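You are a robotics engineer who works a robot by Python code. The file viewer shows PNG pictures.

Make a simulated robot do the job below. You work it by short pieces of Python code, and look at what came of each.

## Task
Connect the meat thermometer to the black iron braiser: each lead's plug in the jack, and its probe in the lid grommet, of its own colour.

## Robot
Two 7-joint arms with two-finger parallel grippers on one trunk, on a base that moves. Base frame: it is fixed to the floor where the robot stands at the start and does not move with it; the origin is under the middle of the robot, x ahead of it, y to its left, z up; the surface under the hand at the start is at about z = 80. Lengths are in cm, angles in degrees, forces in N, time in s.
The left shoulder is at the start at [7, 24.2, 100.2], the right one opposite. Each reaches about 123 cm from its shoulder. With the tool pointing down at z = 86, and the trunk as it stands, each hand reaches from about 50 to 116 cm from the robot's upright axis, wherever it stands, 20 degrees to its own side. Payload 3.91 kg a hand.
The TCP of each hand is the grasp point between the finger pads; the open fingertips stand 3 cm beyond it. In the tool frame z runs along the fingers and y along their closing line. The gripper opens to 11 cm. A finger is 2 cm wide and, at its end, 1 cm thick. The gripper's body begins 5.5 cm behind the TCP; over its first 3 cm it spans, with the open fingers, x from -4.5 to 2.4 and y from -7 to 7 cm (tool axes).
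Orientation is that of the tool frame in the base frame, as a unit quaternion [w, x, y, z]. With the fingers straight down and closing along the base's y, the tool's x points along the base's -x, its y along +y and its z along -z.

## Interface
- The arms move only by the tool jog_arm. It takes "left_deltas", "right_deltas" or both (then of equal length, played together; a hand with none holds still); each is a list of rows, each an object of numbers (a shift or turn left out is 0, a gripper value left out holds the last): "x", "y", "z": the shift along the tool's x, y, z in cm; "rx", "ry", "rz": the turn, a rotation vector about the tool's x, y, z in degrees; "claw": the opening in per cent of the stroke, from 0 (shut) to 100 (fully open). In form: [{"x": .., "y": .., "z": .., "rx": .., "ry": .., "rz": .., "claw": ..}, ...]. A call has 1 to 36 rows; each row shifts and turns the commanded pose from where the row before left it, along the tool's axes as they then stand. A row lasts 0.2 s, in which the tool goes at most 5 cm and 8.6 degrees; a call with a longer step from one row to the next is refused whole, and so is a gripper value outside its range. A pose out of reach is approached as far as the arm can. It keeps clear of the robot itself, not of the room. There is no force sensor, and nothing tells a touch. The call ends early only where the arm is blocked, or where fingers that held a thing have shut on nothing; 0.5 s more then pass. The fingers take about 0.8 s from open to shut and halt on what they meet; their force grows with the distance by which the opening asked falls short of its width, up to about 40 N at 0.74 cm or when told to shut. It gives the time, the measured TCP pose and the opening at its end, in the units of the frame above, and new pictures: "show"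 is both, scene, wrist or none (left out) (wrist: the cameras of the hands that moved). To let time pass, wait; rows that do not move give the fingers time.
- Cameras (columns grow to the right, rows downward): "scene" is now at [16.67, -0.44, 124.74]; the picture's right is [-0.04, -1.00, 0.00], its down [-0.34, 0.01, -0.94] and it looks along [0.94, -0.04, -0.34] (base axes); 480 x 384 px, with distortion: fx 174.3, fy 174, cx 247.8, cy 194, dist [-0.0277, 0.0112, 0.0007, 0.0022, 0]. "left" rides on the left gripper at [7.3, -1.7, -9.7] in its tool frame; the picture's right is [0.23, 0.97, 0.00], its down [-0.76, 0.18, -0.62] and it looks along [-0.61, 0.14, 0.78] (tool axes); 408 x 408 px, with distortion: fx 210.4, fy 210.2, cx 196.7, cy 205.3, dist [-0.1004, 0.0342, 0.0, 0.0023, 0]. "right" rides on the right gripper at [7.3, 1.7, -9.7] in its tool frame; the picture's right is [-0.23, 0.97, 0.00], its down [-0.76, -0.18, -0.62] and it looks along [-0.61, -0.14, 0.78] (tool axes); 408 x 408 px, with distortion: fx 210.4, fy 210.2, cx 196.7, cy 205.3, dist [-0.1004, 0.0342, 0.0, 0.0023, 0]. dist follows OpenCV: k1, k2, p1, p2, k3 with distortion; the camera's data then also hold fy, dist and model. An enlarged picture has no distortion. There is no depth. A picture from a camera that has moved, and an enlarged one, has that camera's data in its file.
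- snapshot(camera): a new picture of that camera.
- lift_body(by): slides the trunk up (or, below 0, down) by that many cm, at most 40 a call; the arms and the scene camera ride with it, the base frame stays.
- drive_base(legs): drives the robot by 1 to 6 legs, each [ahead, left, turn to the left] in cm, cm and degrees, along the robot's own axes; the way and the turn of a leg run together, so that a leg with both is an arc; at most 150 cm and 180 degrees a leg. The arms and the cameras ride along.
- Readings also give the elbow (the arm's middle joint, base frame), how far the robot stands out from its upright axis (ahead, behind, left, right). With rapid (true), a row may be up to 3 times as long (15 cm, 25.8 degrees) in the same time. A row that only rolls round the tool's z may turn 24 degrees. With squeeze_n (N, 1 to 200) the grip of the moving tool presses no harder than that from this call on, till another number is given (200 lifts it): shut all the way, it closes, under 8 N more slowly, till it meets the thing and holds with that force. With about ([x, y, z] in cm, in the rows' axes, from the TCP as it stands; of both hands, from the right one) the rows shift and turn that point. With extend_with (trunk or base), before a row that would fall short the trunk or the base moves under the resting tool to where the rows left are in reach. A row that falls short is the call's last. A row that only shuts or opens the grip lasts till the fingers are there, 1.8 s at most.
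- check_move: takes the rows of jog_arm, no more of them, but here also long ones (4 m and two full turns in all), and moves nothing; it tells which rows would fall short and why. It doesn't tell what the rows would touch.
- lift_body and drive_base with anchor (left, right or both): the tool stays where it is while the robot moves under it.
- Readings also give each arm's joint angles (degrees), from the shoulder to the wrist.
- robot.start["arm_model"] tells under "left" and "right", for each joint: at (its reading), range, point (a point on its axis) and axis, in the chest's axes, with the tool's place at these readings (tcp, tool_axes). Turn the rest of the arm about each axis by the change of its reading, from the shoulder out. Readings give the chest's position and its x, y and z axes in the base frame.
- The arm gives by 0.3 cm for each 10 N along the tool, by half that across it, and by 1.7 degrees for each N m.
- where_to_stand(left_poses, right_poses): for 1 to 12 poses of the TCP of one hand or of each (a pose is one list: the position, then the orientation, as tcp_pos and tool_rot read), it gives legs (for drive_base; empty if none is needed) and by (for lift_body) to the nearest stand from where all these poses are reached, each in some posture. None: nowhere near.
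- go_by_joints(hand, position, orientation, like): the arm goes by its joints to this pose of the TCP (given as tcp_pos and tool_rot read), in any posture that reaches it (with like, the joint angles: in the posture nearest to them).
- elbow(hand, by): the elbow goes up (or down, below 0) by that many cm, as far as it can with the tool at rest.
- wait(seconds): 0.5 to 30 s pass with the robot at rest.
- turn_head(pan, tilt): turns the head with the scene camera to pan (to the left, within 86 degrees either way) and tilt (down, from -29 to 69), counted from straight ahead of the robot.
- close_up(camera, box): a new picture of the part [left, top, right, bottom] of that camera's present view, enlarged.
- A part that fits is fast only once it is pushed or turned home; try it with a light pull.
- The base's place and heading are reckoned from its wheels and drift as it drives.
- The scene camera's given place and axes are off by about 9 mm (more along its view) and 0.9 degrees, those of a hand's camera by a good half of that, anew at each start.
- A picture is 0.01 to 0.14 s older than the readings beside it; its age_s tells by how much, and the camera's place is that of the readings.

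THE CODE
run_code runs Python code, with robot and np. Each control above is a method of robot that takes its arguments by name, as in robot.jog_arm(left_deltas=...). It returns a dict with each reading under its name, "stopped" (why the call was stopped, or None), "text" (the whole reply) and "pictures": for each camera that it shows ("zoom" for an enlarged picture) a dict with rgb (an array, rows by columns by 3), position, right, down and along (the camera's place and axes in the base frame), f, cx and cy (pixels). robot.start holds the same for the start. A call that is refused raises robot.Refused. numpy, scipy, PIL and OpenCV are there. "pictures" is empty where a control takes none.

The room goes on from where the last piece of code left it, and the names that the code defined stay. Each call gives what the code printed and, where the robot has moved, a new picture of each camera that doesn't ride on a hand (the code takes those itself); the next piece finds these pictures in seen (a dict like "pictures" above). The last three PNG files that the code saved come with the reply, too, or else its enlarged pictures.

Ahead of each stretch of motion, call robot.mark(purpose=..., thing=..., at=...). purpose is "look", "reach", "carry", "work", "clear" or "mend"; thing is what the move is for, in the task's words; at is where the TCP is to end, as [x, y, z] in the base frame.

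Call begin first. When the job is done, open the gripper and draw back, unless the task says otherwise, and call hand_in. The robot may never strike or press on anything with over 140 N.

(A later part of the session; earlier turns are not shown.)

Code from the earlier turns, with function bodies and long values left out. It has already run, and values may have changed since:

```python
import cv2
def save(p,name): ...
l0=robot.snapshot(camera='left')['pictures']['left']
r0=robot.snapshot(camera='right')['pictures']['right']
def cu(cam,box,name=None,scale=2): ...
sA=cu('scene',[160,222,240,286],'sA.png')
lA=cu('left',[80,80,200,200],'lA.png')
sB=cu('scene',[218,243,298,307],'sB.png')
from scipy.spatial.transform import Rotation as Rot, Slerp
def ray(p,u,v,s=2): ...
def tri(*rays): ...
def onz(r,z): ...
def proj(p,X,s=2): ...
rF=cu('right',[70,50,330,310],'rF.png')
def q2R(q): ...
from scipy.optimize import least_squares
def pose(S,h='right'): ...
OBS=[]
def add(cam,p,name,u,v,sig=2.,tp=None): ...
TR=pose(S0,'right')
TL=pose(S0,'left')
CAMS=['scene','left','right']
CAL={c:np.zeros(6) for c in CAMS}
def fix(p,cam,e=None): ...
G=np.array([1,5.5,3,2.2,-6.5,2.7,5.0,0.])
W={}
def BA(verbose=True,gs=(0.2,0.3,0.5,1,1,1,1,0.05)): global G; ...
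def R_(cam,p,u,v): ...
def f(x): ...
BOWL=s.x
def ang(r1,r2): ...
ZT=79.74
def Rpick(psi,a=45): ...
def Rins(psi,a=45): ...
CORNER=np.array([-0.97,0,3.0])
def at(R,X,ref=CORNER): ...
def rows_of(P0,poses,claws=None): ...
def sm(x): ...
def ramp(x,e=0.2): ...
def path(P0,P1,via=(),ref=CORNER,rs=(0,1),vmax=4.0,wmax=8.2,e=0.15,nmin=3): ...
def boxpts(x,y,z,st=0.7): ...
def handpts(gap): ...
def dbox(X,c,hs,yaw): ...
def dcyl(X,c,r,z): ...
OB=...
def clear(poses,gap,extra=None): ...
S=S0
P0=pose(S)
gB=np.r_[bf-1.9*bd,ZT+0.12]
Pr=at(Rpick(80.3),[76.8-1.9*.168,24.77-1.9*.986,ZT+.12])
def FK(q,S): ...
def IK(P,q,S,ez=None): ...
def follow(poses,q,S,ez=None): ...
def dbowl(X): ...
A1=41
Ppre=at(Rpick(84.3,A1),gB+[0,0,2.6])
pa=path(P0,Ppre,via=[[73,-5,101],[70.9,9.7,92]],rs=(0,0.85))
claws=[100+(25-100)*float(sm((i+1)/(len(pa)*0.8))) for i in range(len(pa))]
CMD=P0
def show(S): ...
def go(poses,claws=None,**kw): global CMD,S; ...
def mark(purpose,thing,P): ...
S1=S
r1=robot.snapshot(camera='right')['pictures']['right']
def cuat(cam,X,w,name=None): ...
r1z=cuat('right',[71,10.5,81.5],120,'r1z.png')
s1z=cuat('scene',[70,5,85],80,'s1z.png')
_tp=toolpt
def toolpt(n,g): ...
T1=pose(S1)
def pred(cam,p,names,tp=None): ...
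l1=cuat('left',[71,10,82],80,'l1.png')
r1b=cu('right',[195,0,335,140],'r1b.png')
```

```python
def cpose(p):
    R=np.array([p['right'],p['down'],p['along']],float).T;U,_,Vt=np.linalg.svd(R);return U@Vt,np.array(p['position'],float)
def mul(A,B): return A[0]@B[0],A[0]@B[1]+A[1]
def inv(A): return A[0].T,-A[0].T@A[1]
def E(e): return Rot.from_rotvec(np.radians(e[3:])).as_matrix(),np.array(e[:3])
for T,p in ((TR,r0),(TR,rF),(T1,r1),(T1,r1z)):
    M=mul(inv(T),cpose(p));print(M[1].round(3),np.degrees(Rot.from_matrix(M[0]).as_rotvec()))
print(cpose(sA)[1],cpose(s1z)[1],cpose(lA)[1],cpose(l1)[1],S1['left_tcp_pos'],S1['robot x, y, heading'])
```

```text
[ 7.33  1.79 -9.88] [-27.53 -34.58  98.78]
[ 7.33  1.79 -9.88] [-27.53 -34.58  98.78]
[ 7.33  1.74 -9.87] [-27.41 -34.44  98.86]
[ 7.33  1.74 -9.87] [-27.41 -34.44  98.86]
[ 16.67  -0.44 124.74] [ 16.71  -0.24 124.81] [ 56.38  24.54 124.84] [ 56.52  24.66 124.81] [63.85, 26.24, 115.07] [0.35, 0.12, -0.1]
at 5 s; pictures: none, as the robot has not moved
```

```python
MN={'right':mul(inv(TR),cpose(r0)),'left':mul(inv(TL),cpose(l0))}
def key(cam,p): return (cam,)+tuple(np.round(p['position'],3))+tuple(np.round(p['along'],4))
ST={}   # key -> [reported pose (tool for hands, camera for scene), delta]
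def st(cam,p):
    k=key(cam,p)
    if k not in ST: ST[k]=[cpose(p) if cam=='scene' else mul(cpose(p),inv(MN[cam])),np.zeros(6)]
    return k
O2=[]
def ob(cam,p,n,u,v,sg=2.,hp=None,hand='right'):
    O2.append(dict(k=st(cam,p),p=p,n=n,uv=np.array([u,v],float),sg=sg,hk=None if hp is None else st(hand,hp)))
for cam,p,n,u,v,sg,tp in OBS:
    if tp is None: ob(cam,p,n,u,v,sg)
    elif tp is TR: ob(cam,p,n,u,v,sg,r0,'right')
    else: ob(cam,p,n,u,v,sg,l0,'left')
def tool(p,hand='right'):
    k=st(hand,p);return mul(ST[k][0],E(ST[k][1]))
def fix(p,cam,e=None):
    k=st(cam,p);B=mul(ST[k][0],E(ST[k][1]))
    if cam!='scene': B=mul(B,MN[cam])
    R,t=mul(B,E(CAL[cam]));q=dict(p);q['position']=t;q['right'],q['down'],q['along']=R.T
    return q
def isg(n): return n[0] in 'fs' and n[1] in '+-'
EXTRA=[lambda w:[(w['m1'][2]-w['m2'][2])/.1,(w['m1'][2]-w['m3'][2])/.1,(w['board1'][2]-w['board2'][2])/.15,(w['board1'][2]-w['board3'][2])/.15,(w['gromB'][2]-w['gromR'][2])/.03,(w['redprobe_front'][2]-w['blueprobe_front'][2])/.05,(w['redprobe_front'][2]-w['tcorner'][2]-0.75)/.15]]
def BA(names_out=None):
    global G
    names=sorted({o['n'] for o in O2 if not isg(o['n'])})
    for n in names:
        if n not in W:
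            rs=[]
            for o in O2:
                if o['n']!=n: continue
                oo,d=ray(fix(o['p'],o['k'][0]),*o['uv'])
                if o['hk'] is not None:
                    Ti=inv(mul(ST[o['hk']][0],E(ST[o['hk']][1])));oo,d=Ti[0]@oo+Ti[1],Ti[0]@d
                rs.append((oo,d))
            W[n]=tri(*rs)[0]
    keys=sorted({o['k'] for o in O2}|{o['hk'] for o in O2 if o['hk'] is not None})
    ki={k:i for i,k in enumerate(keys)};nk=len(keys)
    RB=np.array([ST[k][0][0] for k in keys]);TB=np.array([ST[k][0][1] for k in keys])
    ci=np.array([CAMS.index(k[0]) for k in keys])
    oi=np.array([ki[o['k']] for o in O2]);hi=np.array([ki[o['hk']] if o['hk'] else nk for o in O2])
    xy=[];wt=[]
    for o in O2:
        q=dict(o['p']);q['right'],q['down'],q['along']=np.eye(3);d=ray(q,*o['uv'])[1];xy.append(d[:2]/d[2]);wt.append(2*q['f']/o['sg'])
    xy=np.array(xy);wt=np.array(wt)[:,None]
    n0=26+6*nk
    x0=np.concatenate([CAL[c] for c in CAMS]+[G]+[ST[k][1] for k in keys]+[W[n] for n in names])
    sgs=np.array([[.04,.04,.04,.04,.04,.04] if k[0]=='scene' else [.1,.1,.1,.15,.15,.15] for k in keys])
    def res(x):
        g=x[18:26];d=x[26:n0].reshape(-1,6);w={n:x[n0+3*i:n0+3*i+3] for i,n in enumerate(names)}
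        Rs=RB@Rot.from_rotvec(np.radians(d[:,3:])).as_matrix();Ts=TB+np.einsum('nij,nj->ni',RB,d[:,:3])
        Ms=[E(x[:6]),mul(MN['left'],E(x[6:12])),mul(MN['right'],E(x[12:18]))]
        Rc=Rs@np.array([m[0] for m in Ms])[ci];Tc=Ts+np.einsum('nij,nj->ni',Rs,np.array([m[1] for m in Ms])[ci])
        X=np.array([toolpt(o['n'],g) if isg(o['n']) else w[o['n']] for o in O2])
        X=np.einsum('nij,nj->ni',np.concatenate([Rs,np.eye(3)[None]])[hi],X)+np.vstack([Ts,np.zeros(3)])[hi]
        Y=np.einsum('nji,nj->ni',Rc[oi],X-Tc[oi])
        r=[((Y[:,:2]/Y[:,2:]-xy)*wt).ravel(),x[:6]/[.7,.7,1.2,.6,.6,.6],x[6:12]/[.5,.5,.9,.4,.4,.4],x[12:18]/[.5,.5,.9,.4,.4,.4],(g-np.array([1,5.5,3,2.2,-6.5,2.7,5.0,0]))/[.2,.3,.02,1,1,1,1,.02],(d/sgs).ravel()]
        for f in EXTRA: r.append(np.array(f(w)))
        return np.concatenate(r)
    sol=least_squares(res,x0,loss='soft_l1',f_scale=2,max_nfev=30)
    x=sol.x;sd=np.sqrt(np.diag(np.linalg.pinv(sol.jac.T@sol.jac)))
    for i,c in enumerate(CAMS): CAL[c]=x[6*i:6*i+6]; print(c,CAL[c])
    G=x[18:26];print('G',G)
    for k in keys: ST[k][1]=x[26+6*ki[k]:32+6*ki[k]]
    for i,n in enumerate(names):
        W[n]=x[n0+3*i:n0+3*i+3]
        if names_out is None or n in names_out: print(n,W[n],sd[n0+3*i:n0+3*i+3])
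    r=sol.fun[:2*len(O2)].reshape(-1,2)
    print('rms',round(np.sqrt((r**2).mean()),2),[(o['k'][0],o['n'],rr.round(1).tolist()) for o,rr in zip(O2,r) if np.abs(rr).max()>1.8])
for n,u,v in [('blueplug_tip',366,217),('blueplug_cable',437,643)]: ob('right',r1z,n,u,v,2.5)
for n,u,v in [('f++@2.8',510,269),('f+-@2.8',193,340),('f--@2.8',253,507)]: ob('right',r1z,n,u,v,2,r1z)
for n,u,v in [('blueprobe_tip',308,439),('redplug_cable',180,197),('redprobe_cable',555,210)]: ob('right',r1b,n,u,v,2.5)
ob('right',r1,'blueprobe_cable',553,429,2)
for n,u,v in [('blueplug_tip',239,485),('blueplug_cable',397,493),('blueprobe_tip',150,372),('jackR',745,738)]: ob('scene',s1z,n,u,v,1.5)
for n,u,v in [('f++@2.8',306,366),('s--',414,272),('s-',430,228),('s+',466,133),('s++',478,100)]: ob('scene',s1z,n,u,v,2,r1z)
for n,u,v in [('blueplug_tip',588,453),('blueprobe_tip',767,739),('blueplug_front',521,433),('blueprobe_front',501,658)]: ob('left',l1,n,u,v,2)
for n,u,v in [('f++@2.8',436,540),('f+-@2.8',443,387),('f-+@2.8',385,500)]: ob('left',l1,n,u,v,2,r1z)
BA()
for k in ST: print(k[0],ST[k][0][1],ST[k][1])
print('tool',tool(r1z)[1],'reading',T1[1],'corner',tool(r1z)[1]+tool(r1z)[0]@CORNER)
```

```text
scene [ 0.6  -0.55  1.14  0.56  0.51 -0.32]
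left [ 0.77  0.38  1.01  0.09 -0.23  0.57]
right [-0.14  0.15  1.46  0.27  0.4   0.29]
G [ 0.95  5.59  3.    2.34 -6.41  2.52  4.59  0.  ]
blueplug_cable [70.6   8.   80.44] [0.09 0.07 0.11]
blueplug_front [71.02 11.6  80.45] [0.1  0.08 0.14]
blueplug_tip [71.16 12.97 80.41] [0.09 0.07 0.11]
blueprobe_cable [75.41  6.07 80.58] [0.11 0.08 0.14]
blueprobe_front [75.96 11.08 80.66] [0.11 0.08 0.14]
blueprobe_tip [76.64 17.   80.57] [0.1  0.08 0.12]
board1 [82.95 41.44 81.21] [0.32 0.25 0.32]
board2 [103.94  37.62  81.2 ] [0.51 0.27 0.34]
board3 [88.4  70.53 81.2 ] [0.48 0.52 0.34]
disp_tl [65.48 -0.64 87.82] [0.14 0.14 0.18]
gromB [92.85 17.52 92.49] [0.19 0.09 0.14]
gromR [92.66  8.5  92.49] [0.19 0.09 0.14]
jackR [57.93 -2.4  83.38] [0.09 0.08 0.1 ]
m1 [ 80.18 -16.82  84.01] [0.15 0.09 0.13]
m2 [ 78.65 -23.44  84.02] [0.14 0.1  0.13]
m3 [ 85.07 -24.94  83.99] [0.17 0.11 0.14]
m5 [79.73 69.72 84.72] [0.54 0.66 0.46]
m6 [73.18 70.96 84.75] [0.42 0.57 0.4 ]
onion [99.88 45.   82.71] [0.72 0.41 0.54]
redplug_cable [76.05 21.22 80.41] [0.1  0.09 0.12]
redprobe_cable [80.71 18.93 80.48] [0.12 0.09 0.13]
redprobe_front [81.45 23.92 80.67] [0.14 0.1  0.14]
redprobe_tip [82.52 29.61 80.66] [0.18 0.12 0.2 ]
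tcorner [101.35 -40.18  79.87] [0.31 0.19 0.19]
rms 0.47 [('left', 'm5', [2.2, 0.1]), ('left', 'm6', [2.1, 0.3]), ('scene', 'f++', [-2.2, -0.1])]
scene [ 16.67  -0.44 124.74] [ 0.01 -0.01  0.    0.01  0.01  0.  ]
left [ 63.81  26.08 115.08] [ 0.05  0.02 -0.04 -0.01 -0.07  0.04]
right [ 77.18 -33.44 108.02] [-0.02  0.04  0.    0.04  0.03  0.01]
right [70.63  8.45 85.39] [-0.08  0.09 -0.04 -0.01 -0.02  0.03]
scene [ 16.71  -0.24 124.81] [-0.    0.   -0.   -0.   -0.01 -0.  ]
left [ 63.94  26.17 115.04] [ 0.06  0.04  0.03 -0.1   0.11  0.03]
tool [70.71  8.36 85.37] reading [70.67  8.41 85.39] corner [70.83  9.59 82.47]
at 5 s; pictures: none, as the robot has not moved
```

```python
ZT=79.83
def V2C(P,V):  # pose in the vision frame -> commanded frame, V = present tool pose by vision
    return mul(mul(CMD,inv(V)),P)
d=W['blueplug_tip']-W['blueplug_cable'];d[2]=0;d/=np.linalg.norm(d);psi=np.degrees(np.arctan2(d[1],d[0]))
g=W['blueplug_tip']-3.27*d;g[2]=ZT+0.1
Pg=V2C(at(Rpick(psi,A1),g),tool(r1z))
pa=path(CMD,Pg,vmax=0.9,e=0.3)
mark('reach',"blue lead's plug",Pg)
go(pa+[Pg],[None]*len(pa)+[0])
S2=S
r2z=cuat('right',[71,10.5,80.5],120,'r2z.png')
s2z=cuat('scene',[70,7,83],70,'s2z.png')
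l2z=cuat('left',[71,10,81],70,'l2z.png')
```

```text
t 6.9 stopped None tcp [70.59, 8.48, 82.89] gap 1.05 q [93.4, 34.2, -96.6, 111.6, -83.7, 43.9, -8.8] elbow [53.74, -51.76, 102.3] chest [0.85, 0.26, 100.19]
err [-0.18 -0.12  0.07] [-0.06  0.07 -0.  ]
at 7 s; pictures: scene, r2z.png, s2z.png, l2z.png
```

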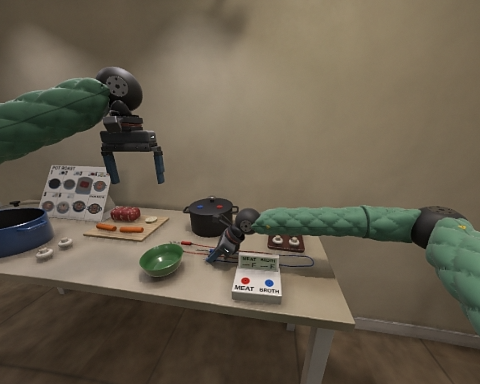

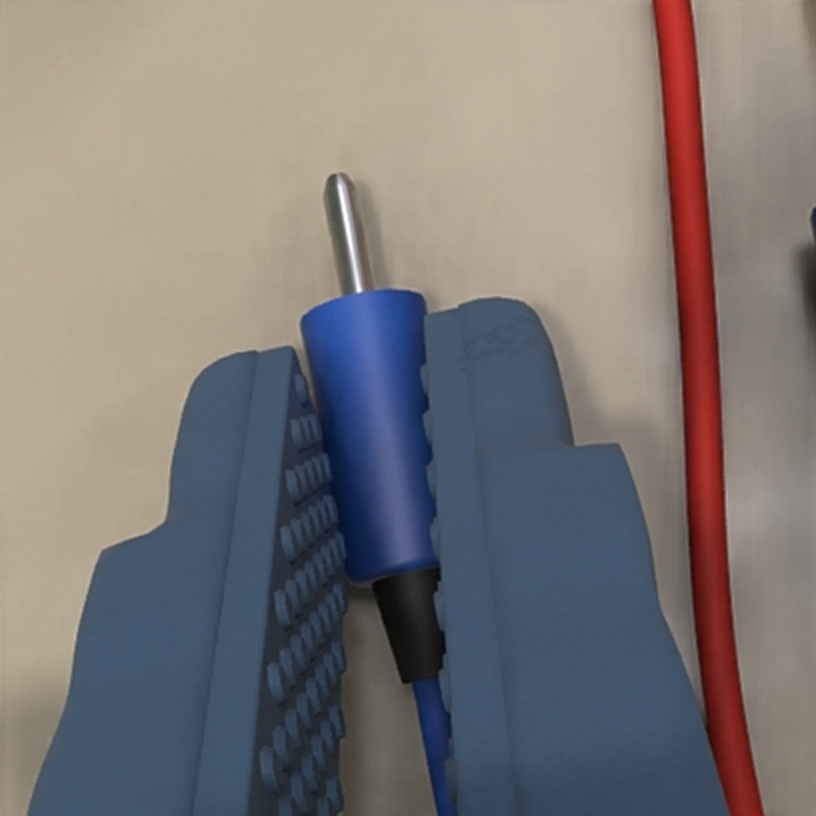

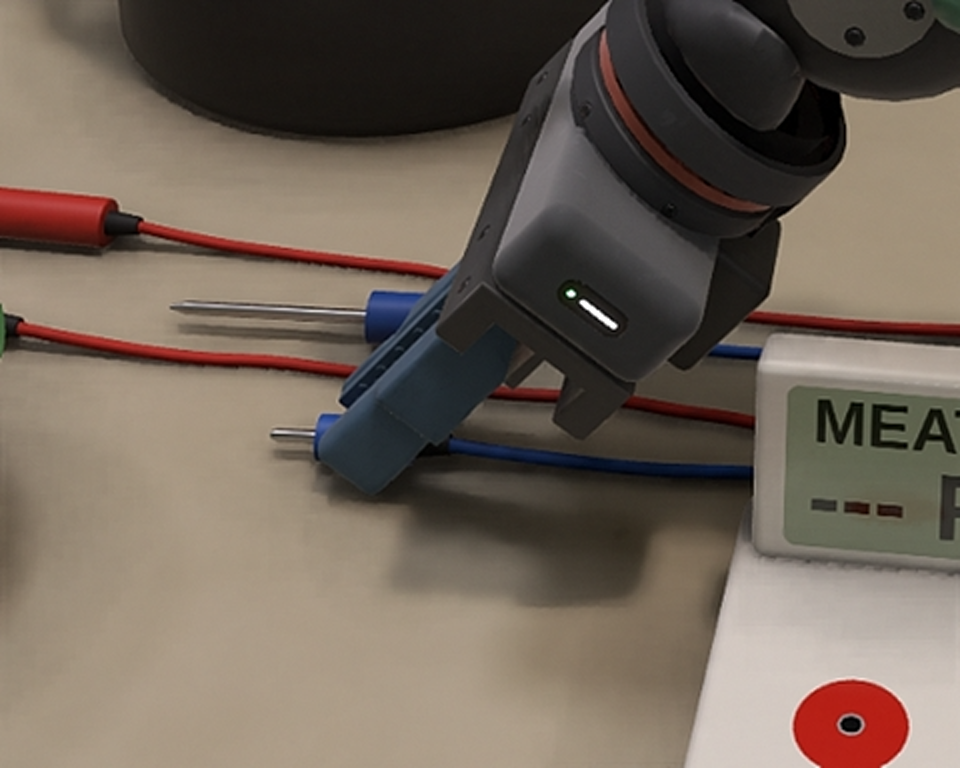

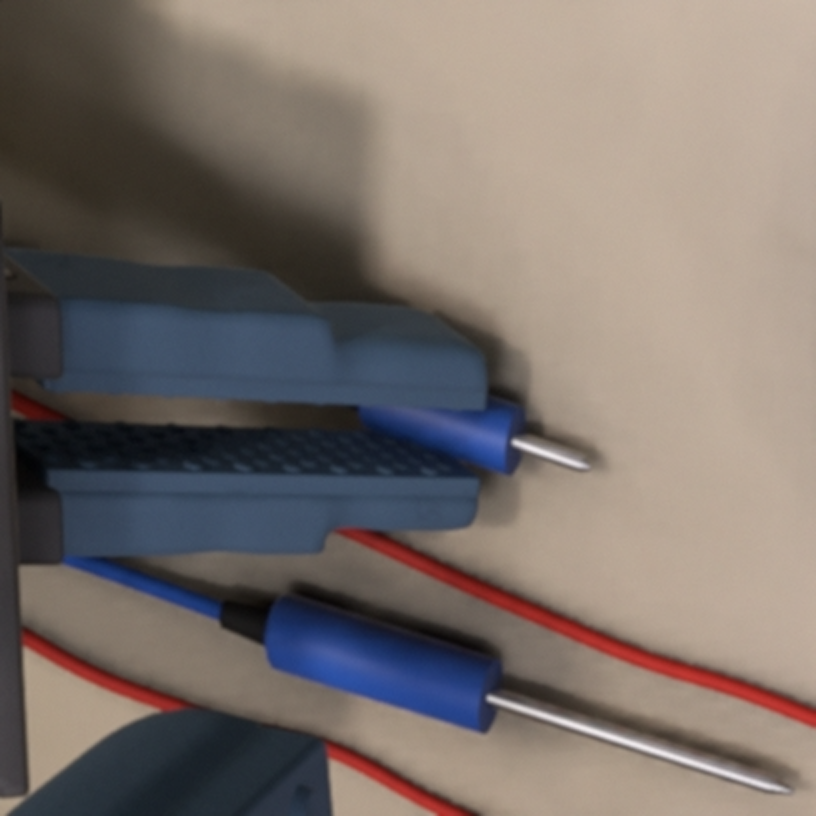

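```python
ob('right',r2z,'t1_tip',337,174,2,r2z);ob('scene',s2z,'t1_tip',271,434,1.5,r2z);ob('left',l2z,'t1_tip',592,465,2,r2z)
ob('right',r2z,'t1_cable',427,681,3,r2z);ob('scene',s2z,'t1_cable',449,444,2,r2z)
for n,u,v in [('f++@1.05',424,314),('f+-@1.05',292,345)]: ob('right',r2z,n,u,v,2.5,r2z)
for n,u,v in [('f++@1.05',478,477),('f+-@1.05',486,410)]: ob('left',l2z,n,u,v,2.5,r2z)
for n,u,v in [('f++@1.05',339,402),('s--',464,286),('s-',483,234),('s+',527,121),('s++',541,80)]: ob('scene',s2z,n,u,v,2,r2z)
for n,u,v in [('blueprobe_tip',170,307),('jackR',851,724)]: ob('scene',s2z,n,u,v,1.5)
for n,u,v in [('blueprobe_tip',794,790),('blueprobe_front',489,697),('blueprobe_cable',222,613)]: ob('left',l2z,n,u,v,2)
BA(['t1_tip','t1_cable','jackR'])
ax=W['t1_tip']-W['t1_cable'];print(np.linalg.norm(ax),np.degrees(np.arctan2(ax[2],ax[0])))
JB=onz(R_('scene',sB,607,473),W['jackR'][2]);print('JB',JB)
V=tool(r2z);tip=W['t1_tip'];print('tip now',V[1]+V[0]@tip)
PSI1=57
Ph=at(Rins(PSI1,A1),JB+[0,0,1.6],tip)
c0=V[1]+V[0]@CORNER;c1=Ph[1]+Ph[0]@CORNER
pv=path(V,Ph,via=[c0+[0,0.5,8],[66,7,97],[57,-6,97],c1+[0,0,4]],rs=(0.12,0.92))
held=np.array([tip,W['t1_cable']])
print(len(pv),clear(pv,1.05,held))
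print(clear(pv[3:],1.05,held))
pa=[V2C(P,V) for P in pv]
print(robot.check_move(right_deltas=rows_of(CMD,pa+[(pa[-1][0],pa[-1][1]-[0,0,3.5])]))['text'])
Q=follow(pa,np.array(S['right_joint angles']),S);print(Q[::3],Q.max(0),Q.min(0))
```

```text
scene [ 0.6  -0.61  1.14  0.5   0.51 -0.33]
left [ 0.77  0.4   1.02  0.2  -0.22  0.6 ]
right [-0.14  0.16  1.47  0.34  0.37  0.28]
G [ 0.95  5.59  3.    2.33 -6.4   2.52  4.59  0.  ]
jackR [57.89 -2.42 83.45] [0.08 0.07 0.08]
t1_cable [-1.91 -0.03  1.36] [0.05 0.03 0.06]
t1_tip [ 1.83 -0.    4.66] [0.03 0.02 0.05]
rms 0.46 [('left', 'm5', [2.3, 0.1]), ('left', 'm6', [2.2, 0.3]), ('scene', 'f++', [-2.2, -0.1])]
4.98968318927595 41.36366695348454
JB [56.79 -9.33 83.45]
tip now [71.11 13.   80.51]
27 {'table': (0.56, 'finger', 0), 'bowl': (6.19, 'held', 2), 'therm': (1.8, 'held', 26), 'disp': (0.28, 'body', 0), 'pot': (10.43, 'body', 0), 'tray': (10.93, 'wrist', 0), 'lefthand': (9.47, 'cam', 6)}
{'table': (5.22, 'held', 23), 'bowl': (7.08, 'held', 0), 'therm': (1.8, 'held', 23), 'disp': (3.44, 'finger', 23), 'pot': (12.16, 'body', 0), 'tray': (14.96, 'body', 0), 'lefthand': (9.47, 'cam', 3)}
every row is in reach
[[  92.84   33.93  -96.27  110.18  -82.39   44.21  -10.67]
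 [  97.08   34.77  -93.22  111.46  -78.05   48.01   -9.61]
 [ 101.51   37.43  -90.5   116.21  -78.     53.88  -25.19]
 [ 103.76   40.28  -89.53  121.22  -81.39   57.06  -43.91]
 [ 105.18   44.39  -89.11  127.03  -85.81   58.4   -63.25]
 [ 105.64   49.43  -89.28  132.77  -90.94   57.77  -83.83]
 [ 105.08   54.88  -90.2   137.5   -96.29   54.95 -106.22]
 [ 103.65   59.97  -92.03  140.46 -101.13   49.91 -130.68]
 [ 100.05   64.29  -95.55  141.96 -106.97   43.67 -149.82]] [105.64  64.48 -89.1  142.11 -76.96  58.42  -9.61] [  92.84   33.93  -96.58  110.18 -109.94   42.73 -149.82]
at 7 s; pictures: scene
```

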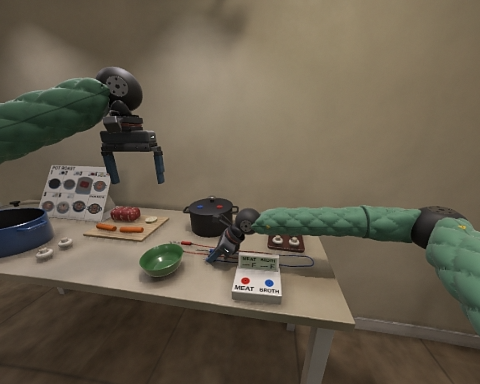

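```python
mark('carry',"blue lead's plug to the blue jack",pa[-1])
go(pa)
S3=S
r3=robot.snapshot(camera='right')['pictures']['right'];save(cv2.resize(r3['rgb'],None,fx=2,fy=2,interpolation=cv2.INTER_CUBIC),'r3.png')
r3z=cuat('right',JB+[0,0,2.6],120,'r3z.png')
s3z=cuat('scene',JB+[0,2,2],70,'s3z.png')
```

```text
t 13.2 stopped None tcp [55.45, -11.22, 89.52] gap 1.05 q [98.9, 64.4, -96.2, 143.3, -110.5, 43.6, -147.7] elbow [33.32, -71.24, 104.0] chest [0.73, -0.16, 100.11]
err [-0.24  0.06  0.07] [-0.03  0.12  0.05]
at 13 s; pictures: scene, r3.png, r3z.png, s3z.png
```

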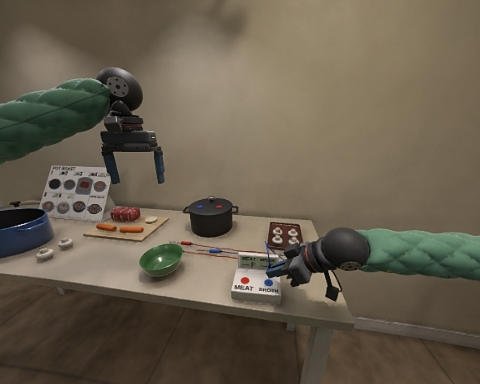

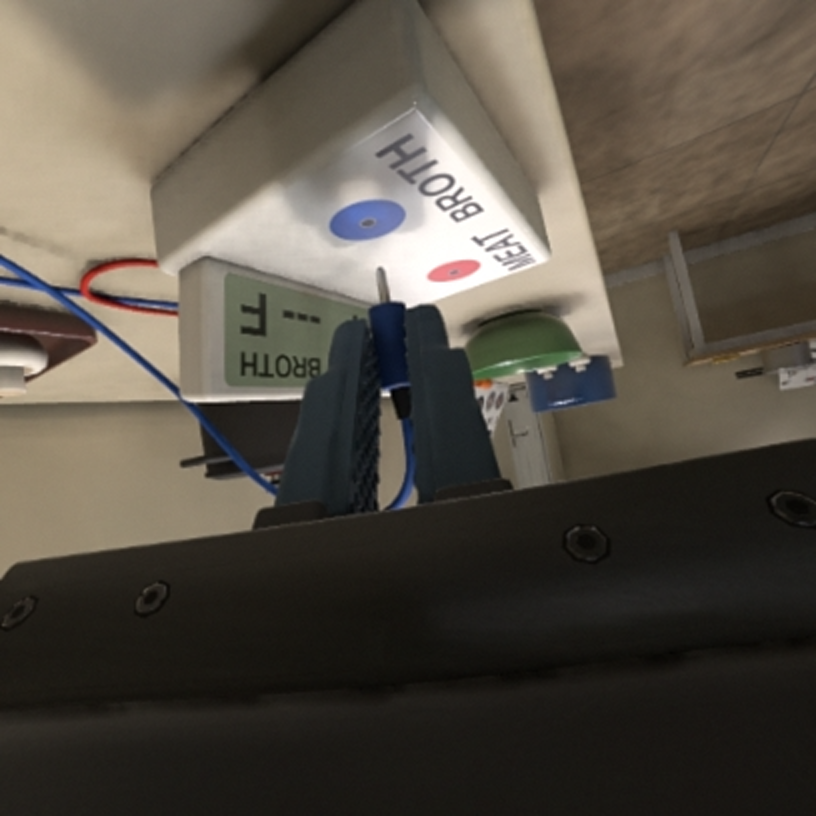

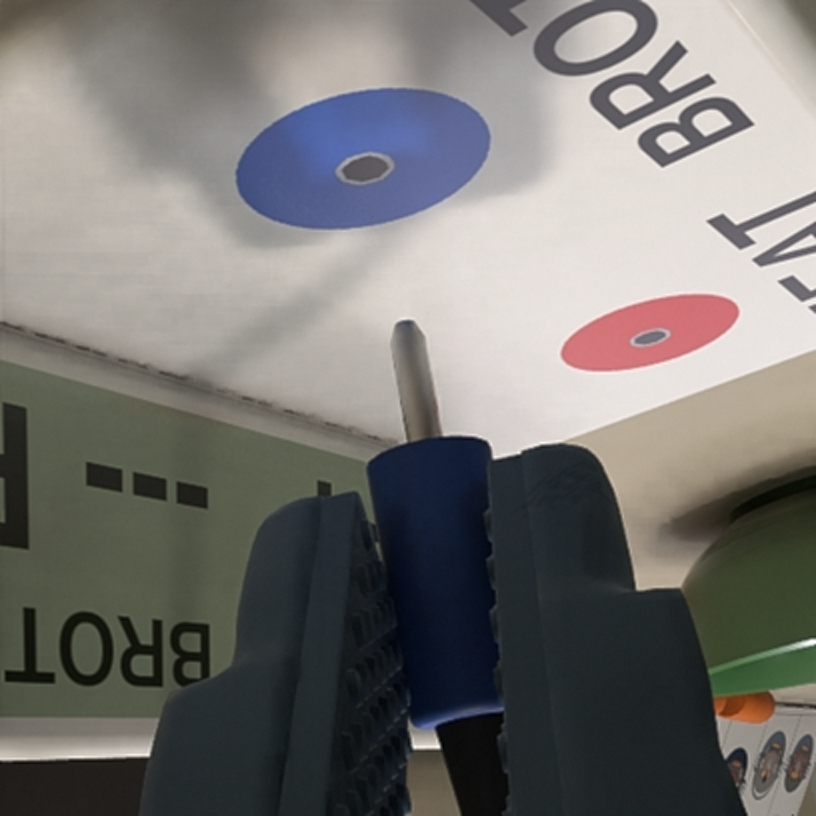

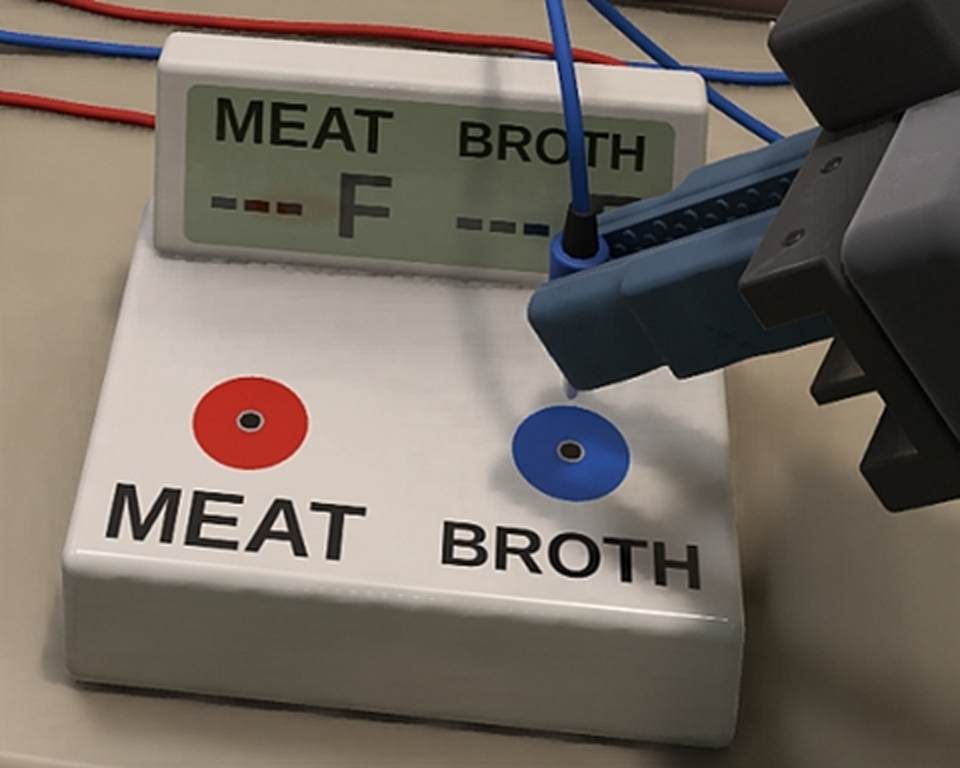

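```python
print('pred tip',proj(fix(r3z,'right'),tool(r3z)[1]+tool(r3z)[0]@W['t1_tip']),proj(fix(s3z,'scene'),tool(r3z)[1]+tool(r3z)[0]@W['t1_tip']))
ob('scene',sB,'jackB',607,473,1.)
ob('right',r3z,'jackB',364.5,168,1.5);ob('right',r3z,'jackR',650,337.5,1.5)
ob('scene',s3z,'jackB',570,451,1.);ob('scene',s3z,'jackR',250.5,420.5,1.)
ob('right',r3z,'t1_tip',404,321.5,2,r3z);ob('scene',s3z,'t1_tip',571.5,398,1.5,r3z);ob('scene',s3z,'t1_cable',581,210,2,r3z)
for n,u,v in [('f++@1.05',490,461),('f+-@1.05',357,491)]: ob('right',r3z,n,u,v,2.5,r3z)
EXTRA.append(lambda w:[(w['jackB'][2]-w['jackR'][2])/0.01])
BA(['t1_tip','t1_cable','jackR','jackB'])
V=tool(r3z);print('tip',V[1]+V[0]@W['t1_tip'],'off',V[1]+V[0]@W['t1_tip']-W['jackB'],'axis',V[0]@(W['t1_tip']-W['t1_cable'])/5, ST[st('right',r3z)][1])
```

```text
pred tip [401.49 321.65] [561.88 393.44]
scene [ 0.56 -0.59  1.18  0.54  0.52 -0.33]
left [ 0.77  0.39  1.01  0.15 -0.21  0.59]
right [-0.14  0.15  1.47  0.29  0.38  0.28]
G [ 0.95  5.59  3.    2.34 -6.41  2.52  4.59  0.  ]
jackB [56.83 -9.3  83.43] [0.07 0.06 0.07]
jackR [57.93 -2.39 83.43] [0.06 0.06 0.07]
t1_cable [-1.91 -0.02  1.37] [0.04 0.03 0.05]
t1_tip [1.85 0.01 4.63] [0.03 0.02 0.05]
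rms 0.47 [('left', 'm5', [2.2, 0.1]), ('left', 'm6', [2.1, 0.3]), ('scene', 'f++', [-2.3, -0.0])]
tip [56.77 -9.22 85.01] off [-0.07  0.08  1.58] axis [-0.01 -0.   -0.99] [ 0.06  0.02 -0.12  0.01 -0.02  0.01]
at 13 s; pictures: none, as the robot has not moved
```

```python
def shift(d,P=None):
    P=CMD if P is None else P
    return P[0],P[1]+np.array(d,float)
off=V[1]+V[0]@W['t1_tip']-W['jackB']
P=shift(np.array([0,0,0.25])-off)
mark('carry',"blue lead's plug to the blue jack",P)
go(path(CMD,P,vmax=0.7,e=0.3))
r4z=cuat('right',W['jackB']+[0,0,1],70,'r4z.png')
s4z=cuat('scene',W['jackB']+[0,0,1],40,'s4z.png')
```

```text
t 14.2 stopped None tcp [55.61, -11.45, 88.35] gap 1.05 q [97.5, 64.6, -96.6, 143.3, -112.4, 43.0, -147.6] elbow [33.46, -71.74, 103.16] chest [0.73, -0.16, 100.11]
err [-0.14 -0.09  0.23] [-0.03  0.12  0.05]
at 14 s; pictures: scene, r4z.png, s4z.png
```

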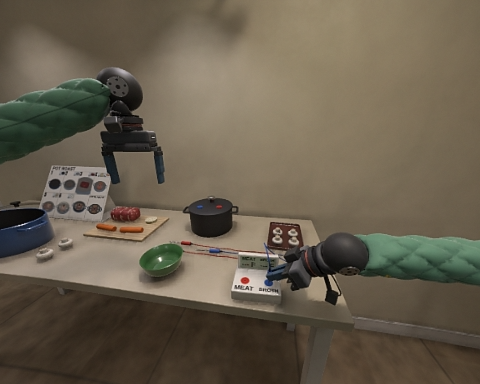

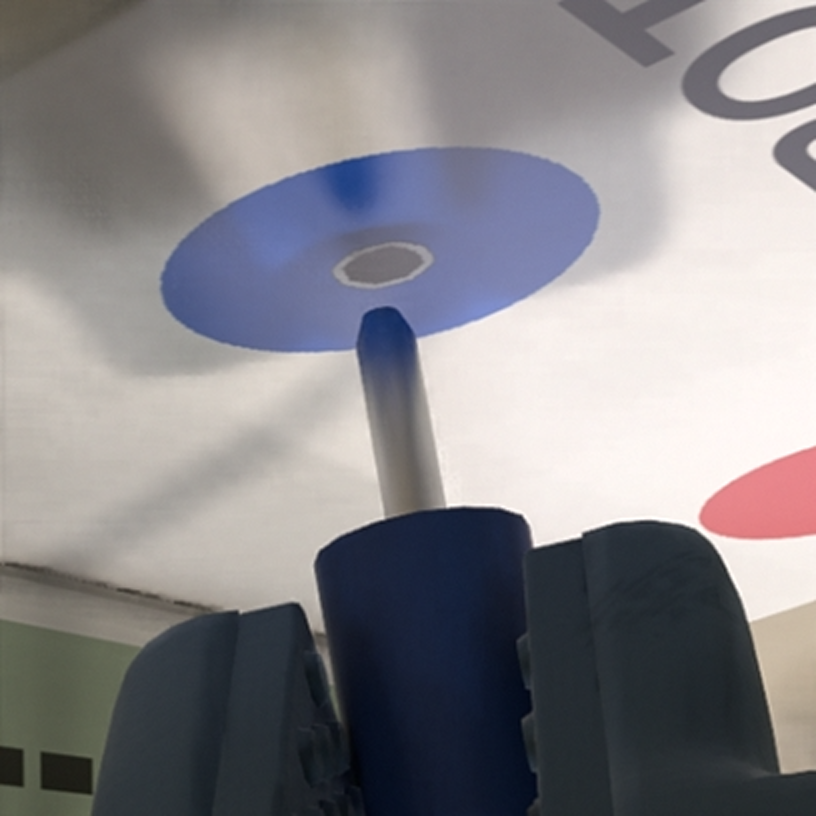

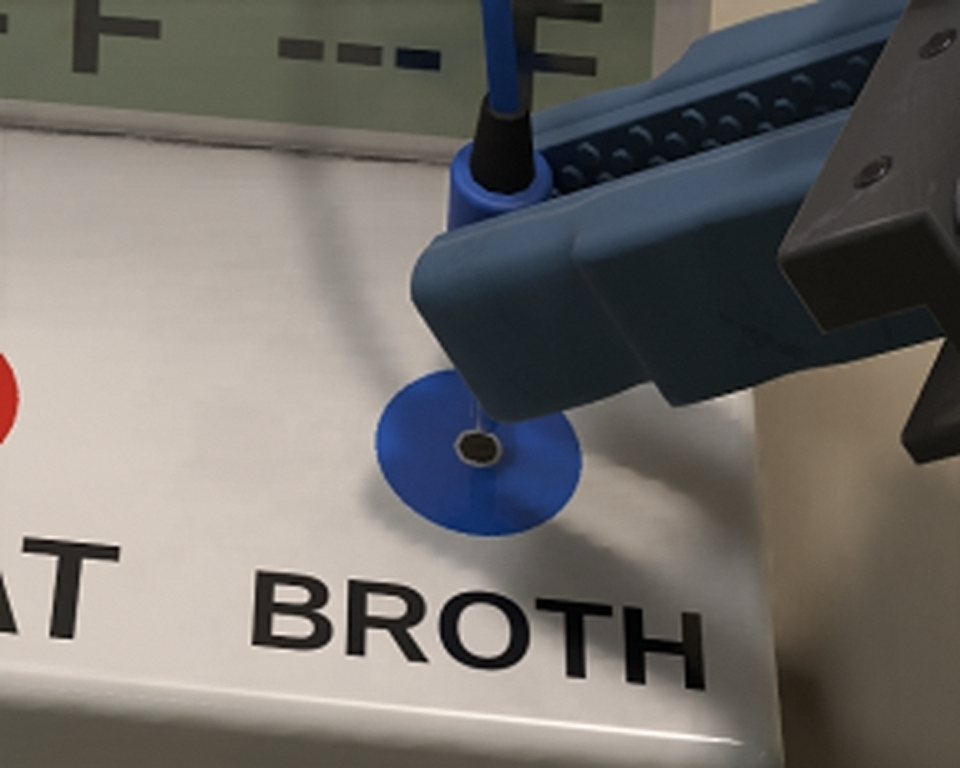

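```python
ob('right',r4z,'jackB',383,265,2);ob('scene',s4z,'jackB',478,447,1.5)
ob('right',r4z,'t1_tip',381,311,3,r4z);ob('scene',s4z,'t1_tip',486,432,2.5,r4z);ob('scene',s4z,'t1_cable',506,105,2.5,r4z)
BA(['t1_tip','t1_cable','jackR','jackB'])
V=tool(r4z);off=V[1]+V[0]@W['t1_tip']-W['jackB'];print('off',off, ST[st('right',r4z)][1])
```

```text
scene [ 0.53 -0.56  1.22  0.56  0.53 -0.32]
left [ 0.77  0.39  1.01  0.13 -0.21  0.59]
right [-0.14  0.15  1.47  0.28  0.38  0.28]
G [ 0.95  5.59  2.99  2.34 -6.4   2.52  4.59  0.01]
jackB [56.86 -9.27 83.45] [0.06 0.06 0.06]
jackR [57.95 -2.37 83.45] [0.06 0.05 0.06]
t1_cable [-1.91 -0.02  1.36] [0.04 0.02 0.05]
t1_tip [1.85 0.02 4.61] [0.03 0.01 0.04]
rms 0.48 [('left', 'm5', [2.2, 0.1]), ('left', 'm6', [2.1, 0.3]), ('scene', 'f++', [-2.3, 0.0])]
off [ 0.02 -0.09  0.27] [ 0.1   0.01 -0.07 -0.01  0.02  0.01]
at 14 s; pictures: none, as the robot has not moved
```

```python
mark('work',"press the blue plug into the blue jack",shift([-0.02,0.09,-2.0]))
go([shift([-0.02,0.09,-0.08]),shift([-0.02,0.09,-0.28]),shift([-0.02,0.09,-0.58]),shift([-0.02,0.09,-0.85])])
r5z=cuat('right',W['jackB']+[0,0,1],70,'r5z.png')
s5z=cuat('scene',W['jackB']+[0,2,2],70,'s5z.png')
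```

```text
t 15.4 stopped None tcp [55.53, -11.23, 87.37] gap 1.05 q [96.4, 64.4, -96.8, 143.4, -114.2, 42.8, -146.9] elbow [33.69, -71.54, 102.76] chest [0.71, -0.18, 100.11]
err [-0.2   0.04  0.1 ] [ 0.02 -0.09 -0.13]
at 15 s; pictures: scene, r5z.png, s5z.png
```

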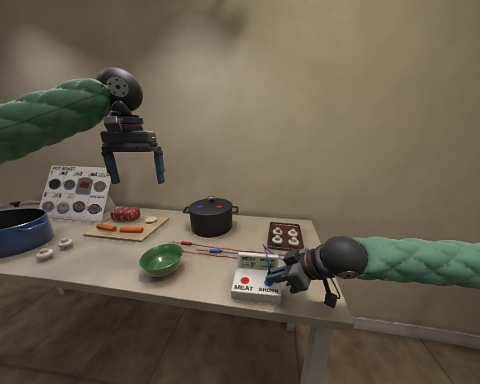

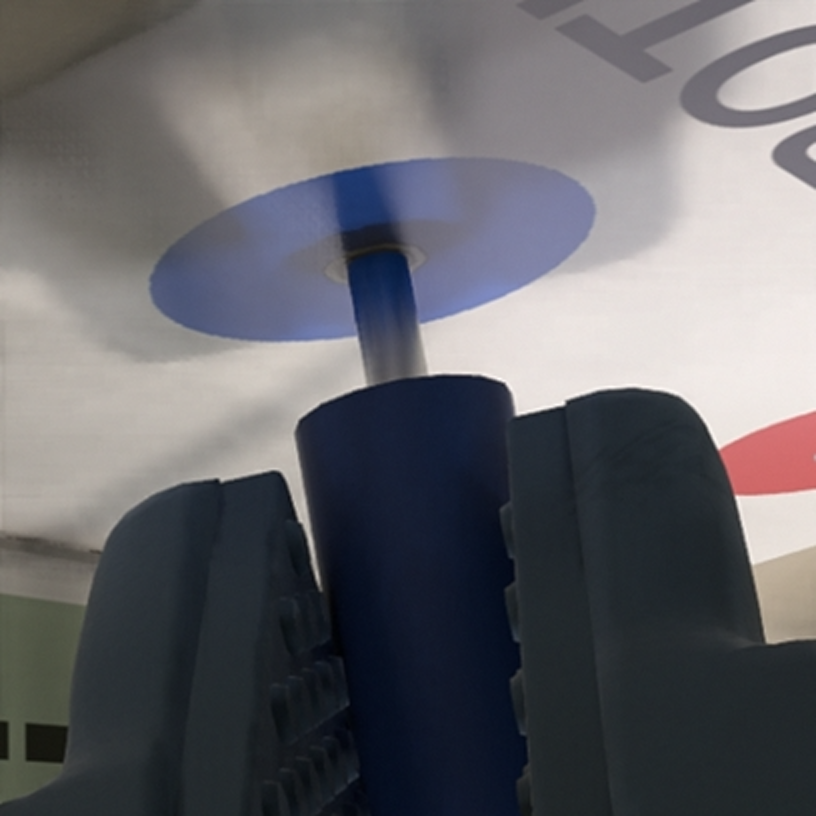

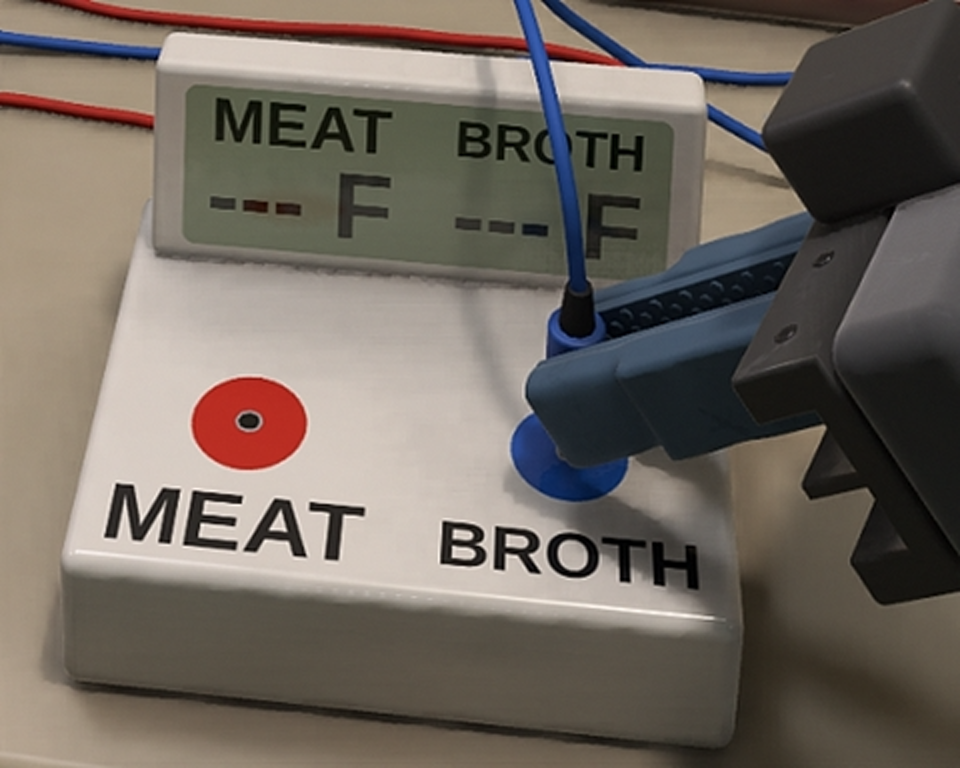

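```python
go([shift([0,0,-z]) for z in (0.3,0.65,0.95,1.15,1.28)])
r6z=cuat('right',W['jackB']+[0,0,1],70,'r6z.png')
s6z=cuat('scene',W['jackB']+[0,2,2],70,'s6z.png')
```

```text
t 16.7 stopped None tcp [55.51, -11.3, 86.59] gap 1.05 q [95.1, 64.6, -97.1, 143.4, -116.0, 42.0, -146.7] elbow [33.58, -71.47, 102.39] chest [0.81, -0.03, 100.17]
err [-0.22 -0.03  0.6 ] [ 0.28 -0.36 -0.11]
at 17 s; pictures: scene, r6z.png, s6z.png
```

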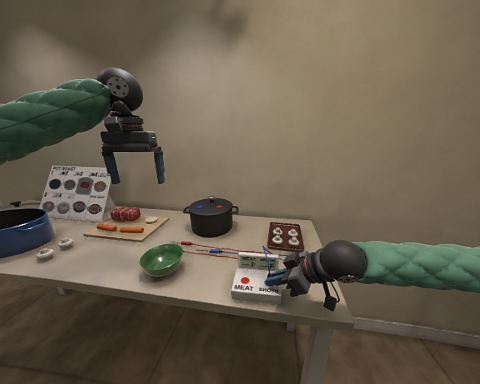

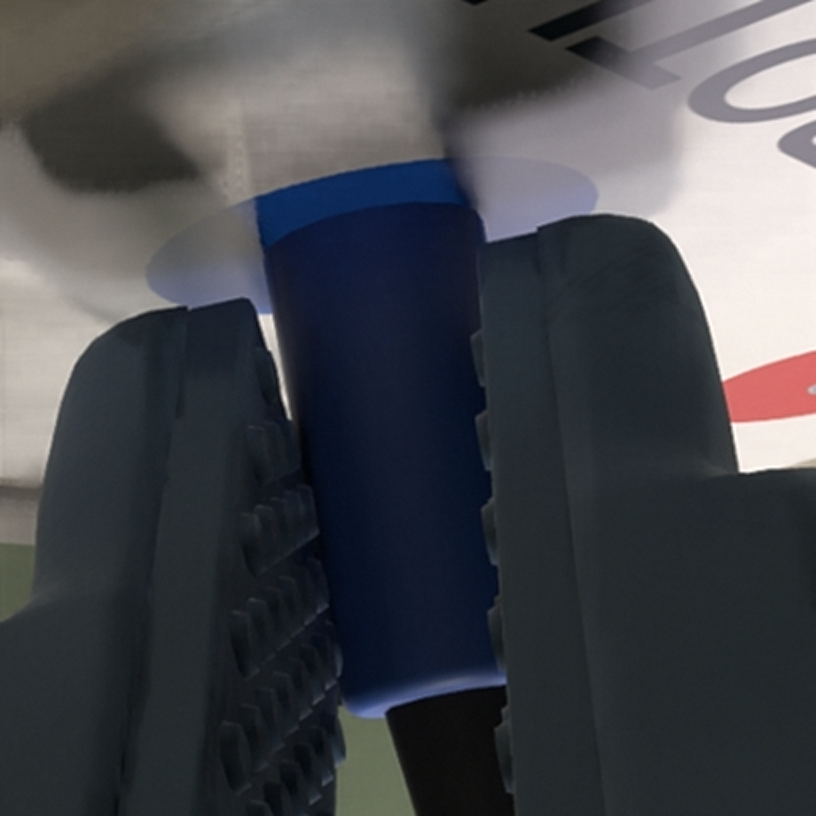

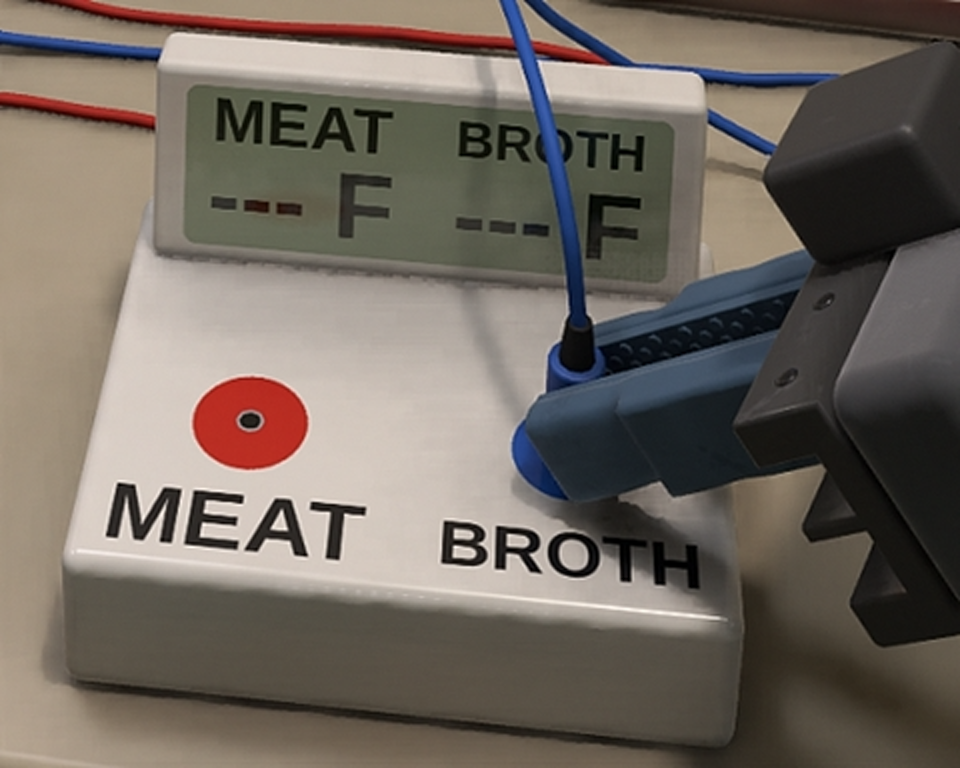

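```python
mark('work',"light pull on the blue plug",shift([0,0,0.85]))
go([shift([0,0,0.25]),shift([0,0,0.45])])
go([CMD,shift([0,0,0.1]),shift([0,0,0.28]),shift([0,0,0.4])],squeeze_n=1.5)
r7z=cuat('right',W['jackB']+[0,0,1],70,'r7z.png')
s7z=cuat('scene',W['jackB']+[0,-2,5],100,'s7z.png')
```

```text
t 17.5 stopped None tcp [55.53, -11.29, 86.61] gap 1.05 q [95.3, 64.5, -97.0, 143.3, -115.4, 42.4, -146.9] elbow [33.78, -71.42, 102.2] chest [0.75, 0.02, 100.07]
err [-0.2  -0.02  0.17] [ 0.18 -0.06  0.09]
t 18.9 stopped None tcp [55.64, -11.27, 86.87] gap 1.19 q [95.6, 64.4, -96.8, 143.3, -114.9, 42.7, -147.0] elbow [33.57, -71.42, 102.2] chest [0.79, 0.02, 100.08]
err [-0.09  0.    0.03] [-0.03 -0.12 -0.04]
at 19 s; pictures: scene, r7z.png, s7z.png
```

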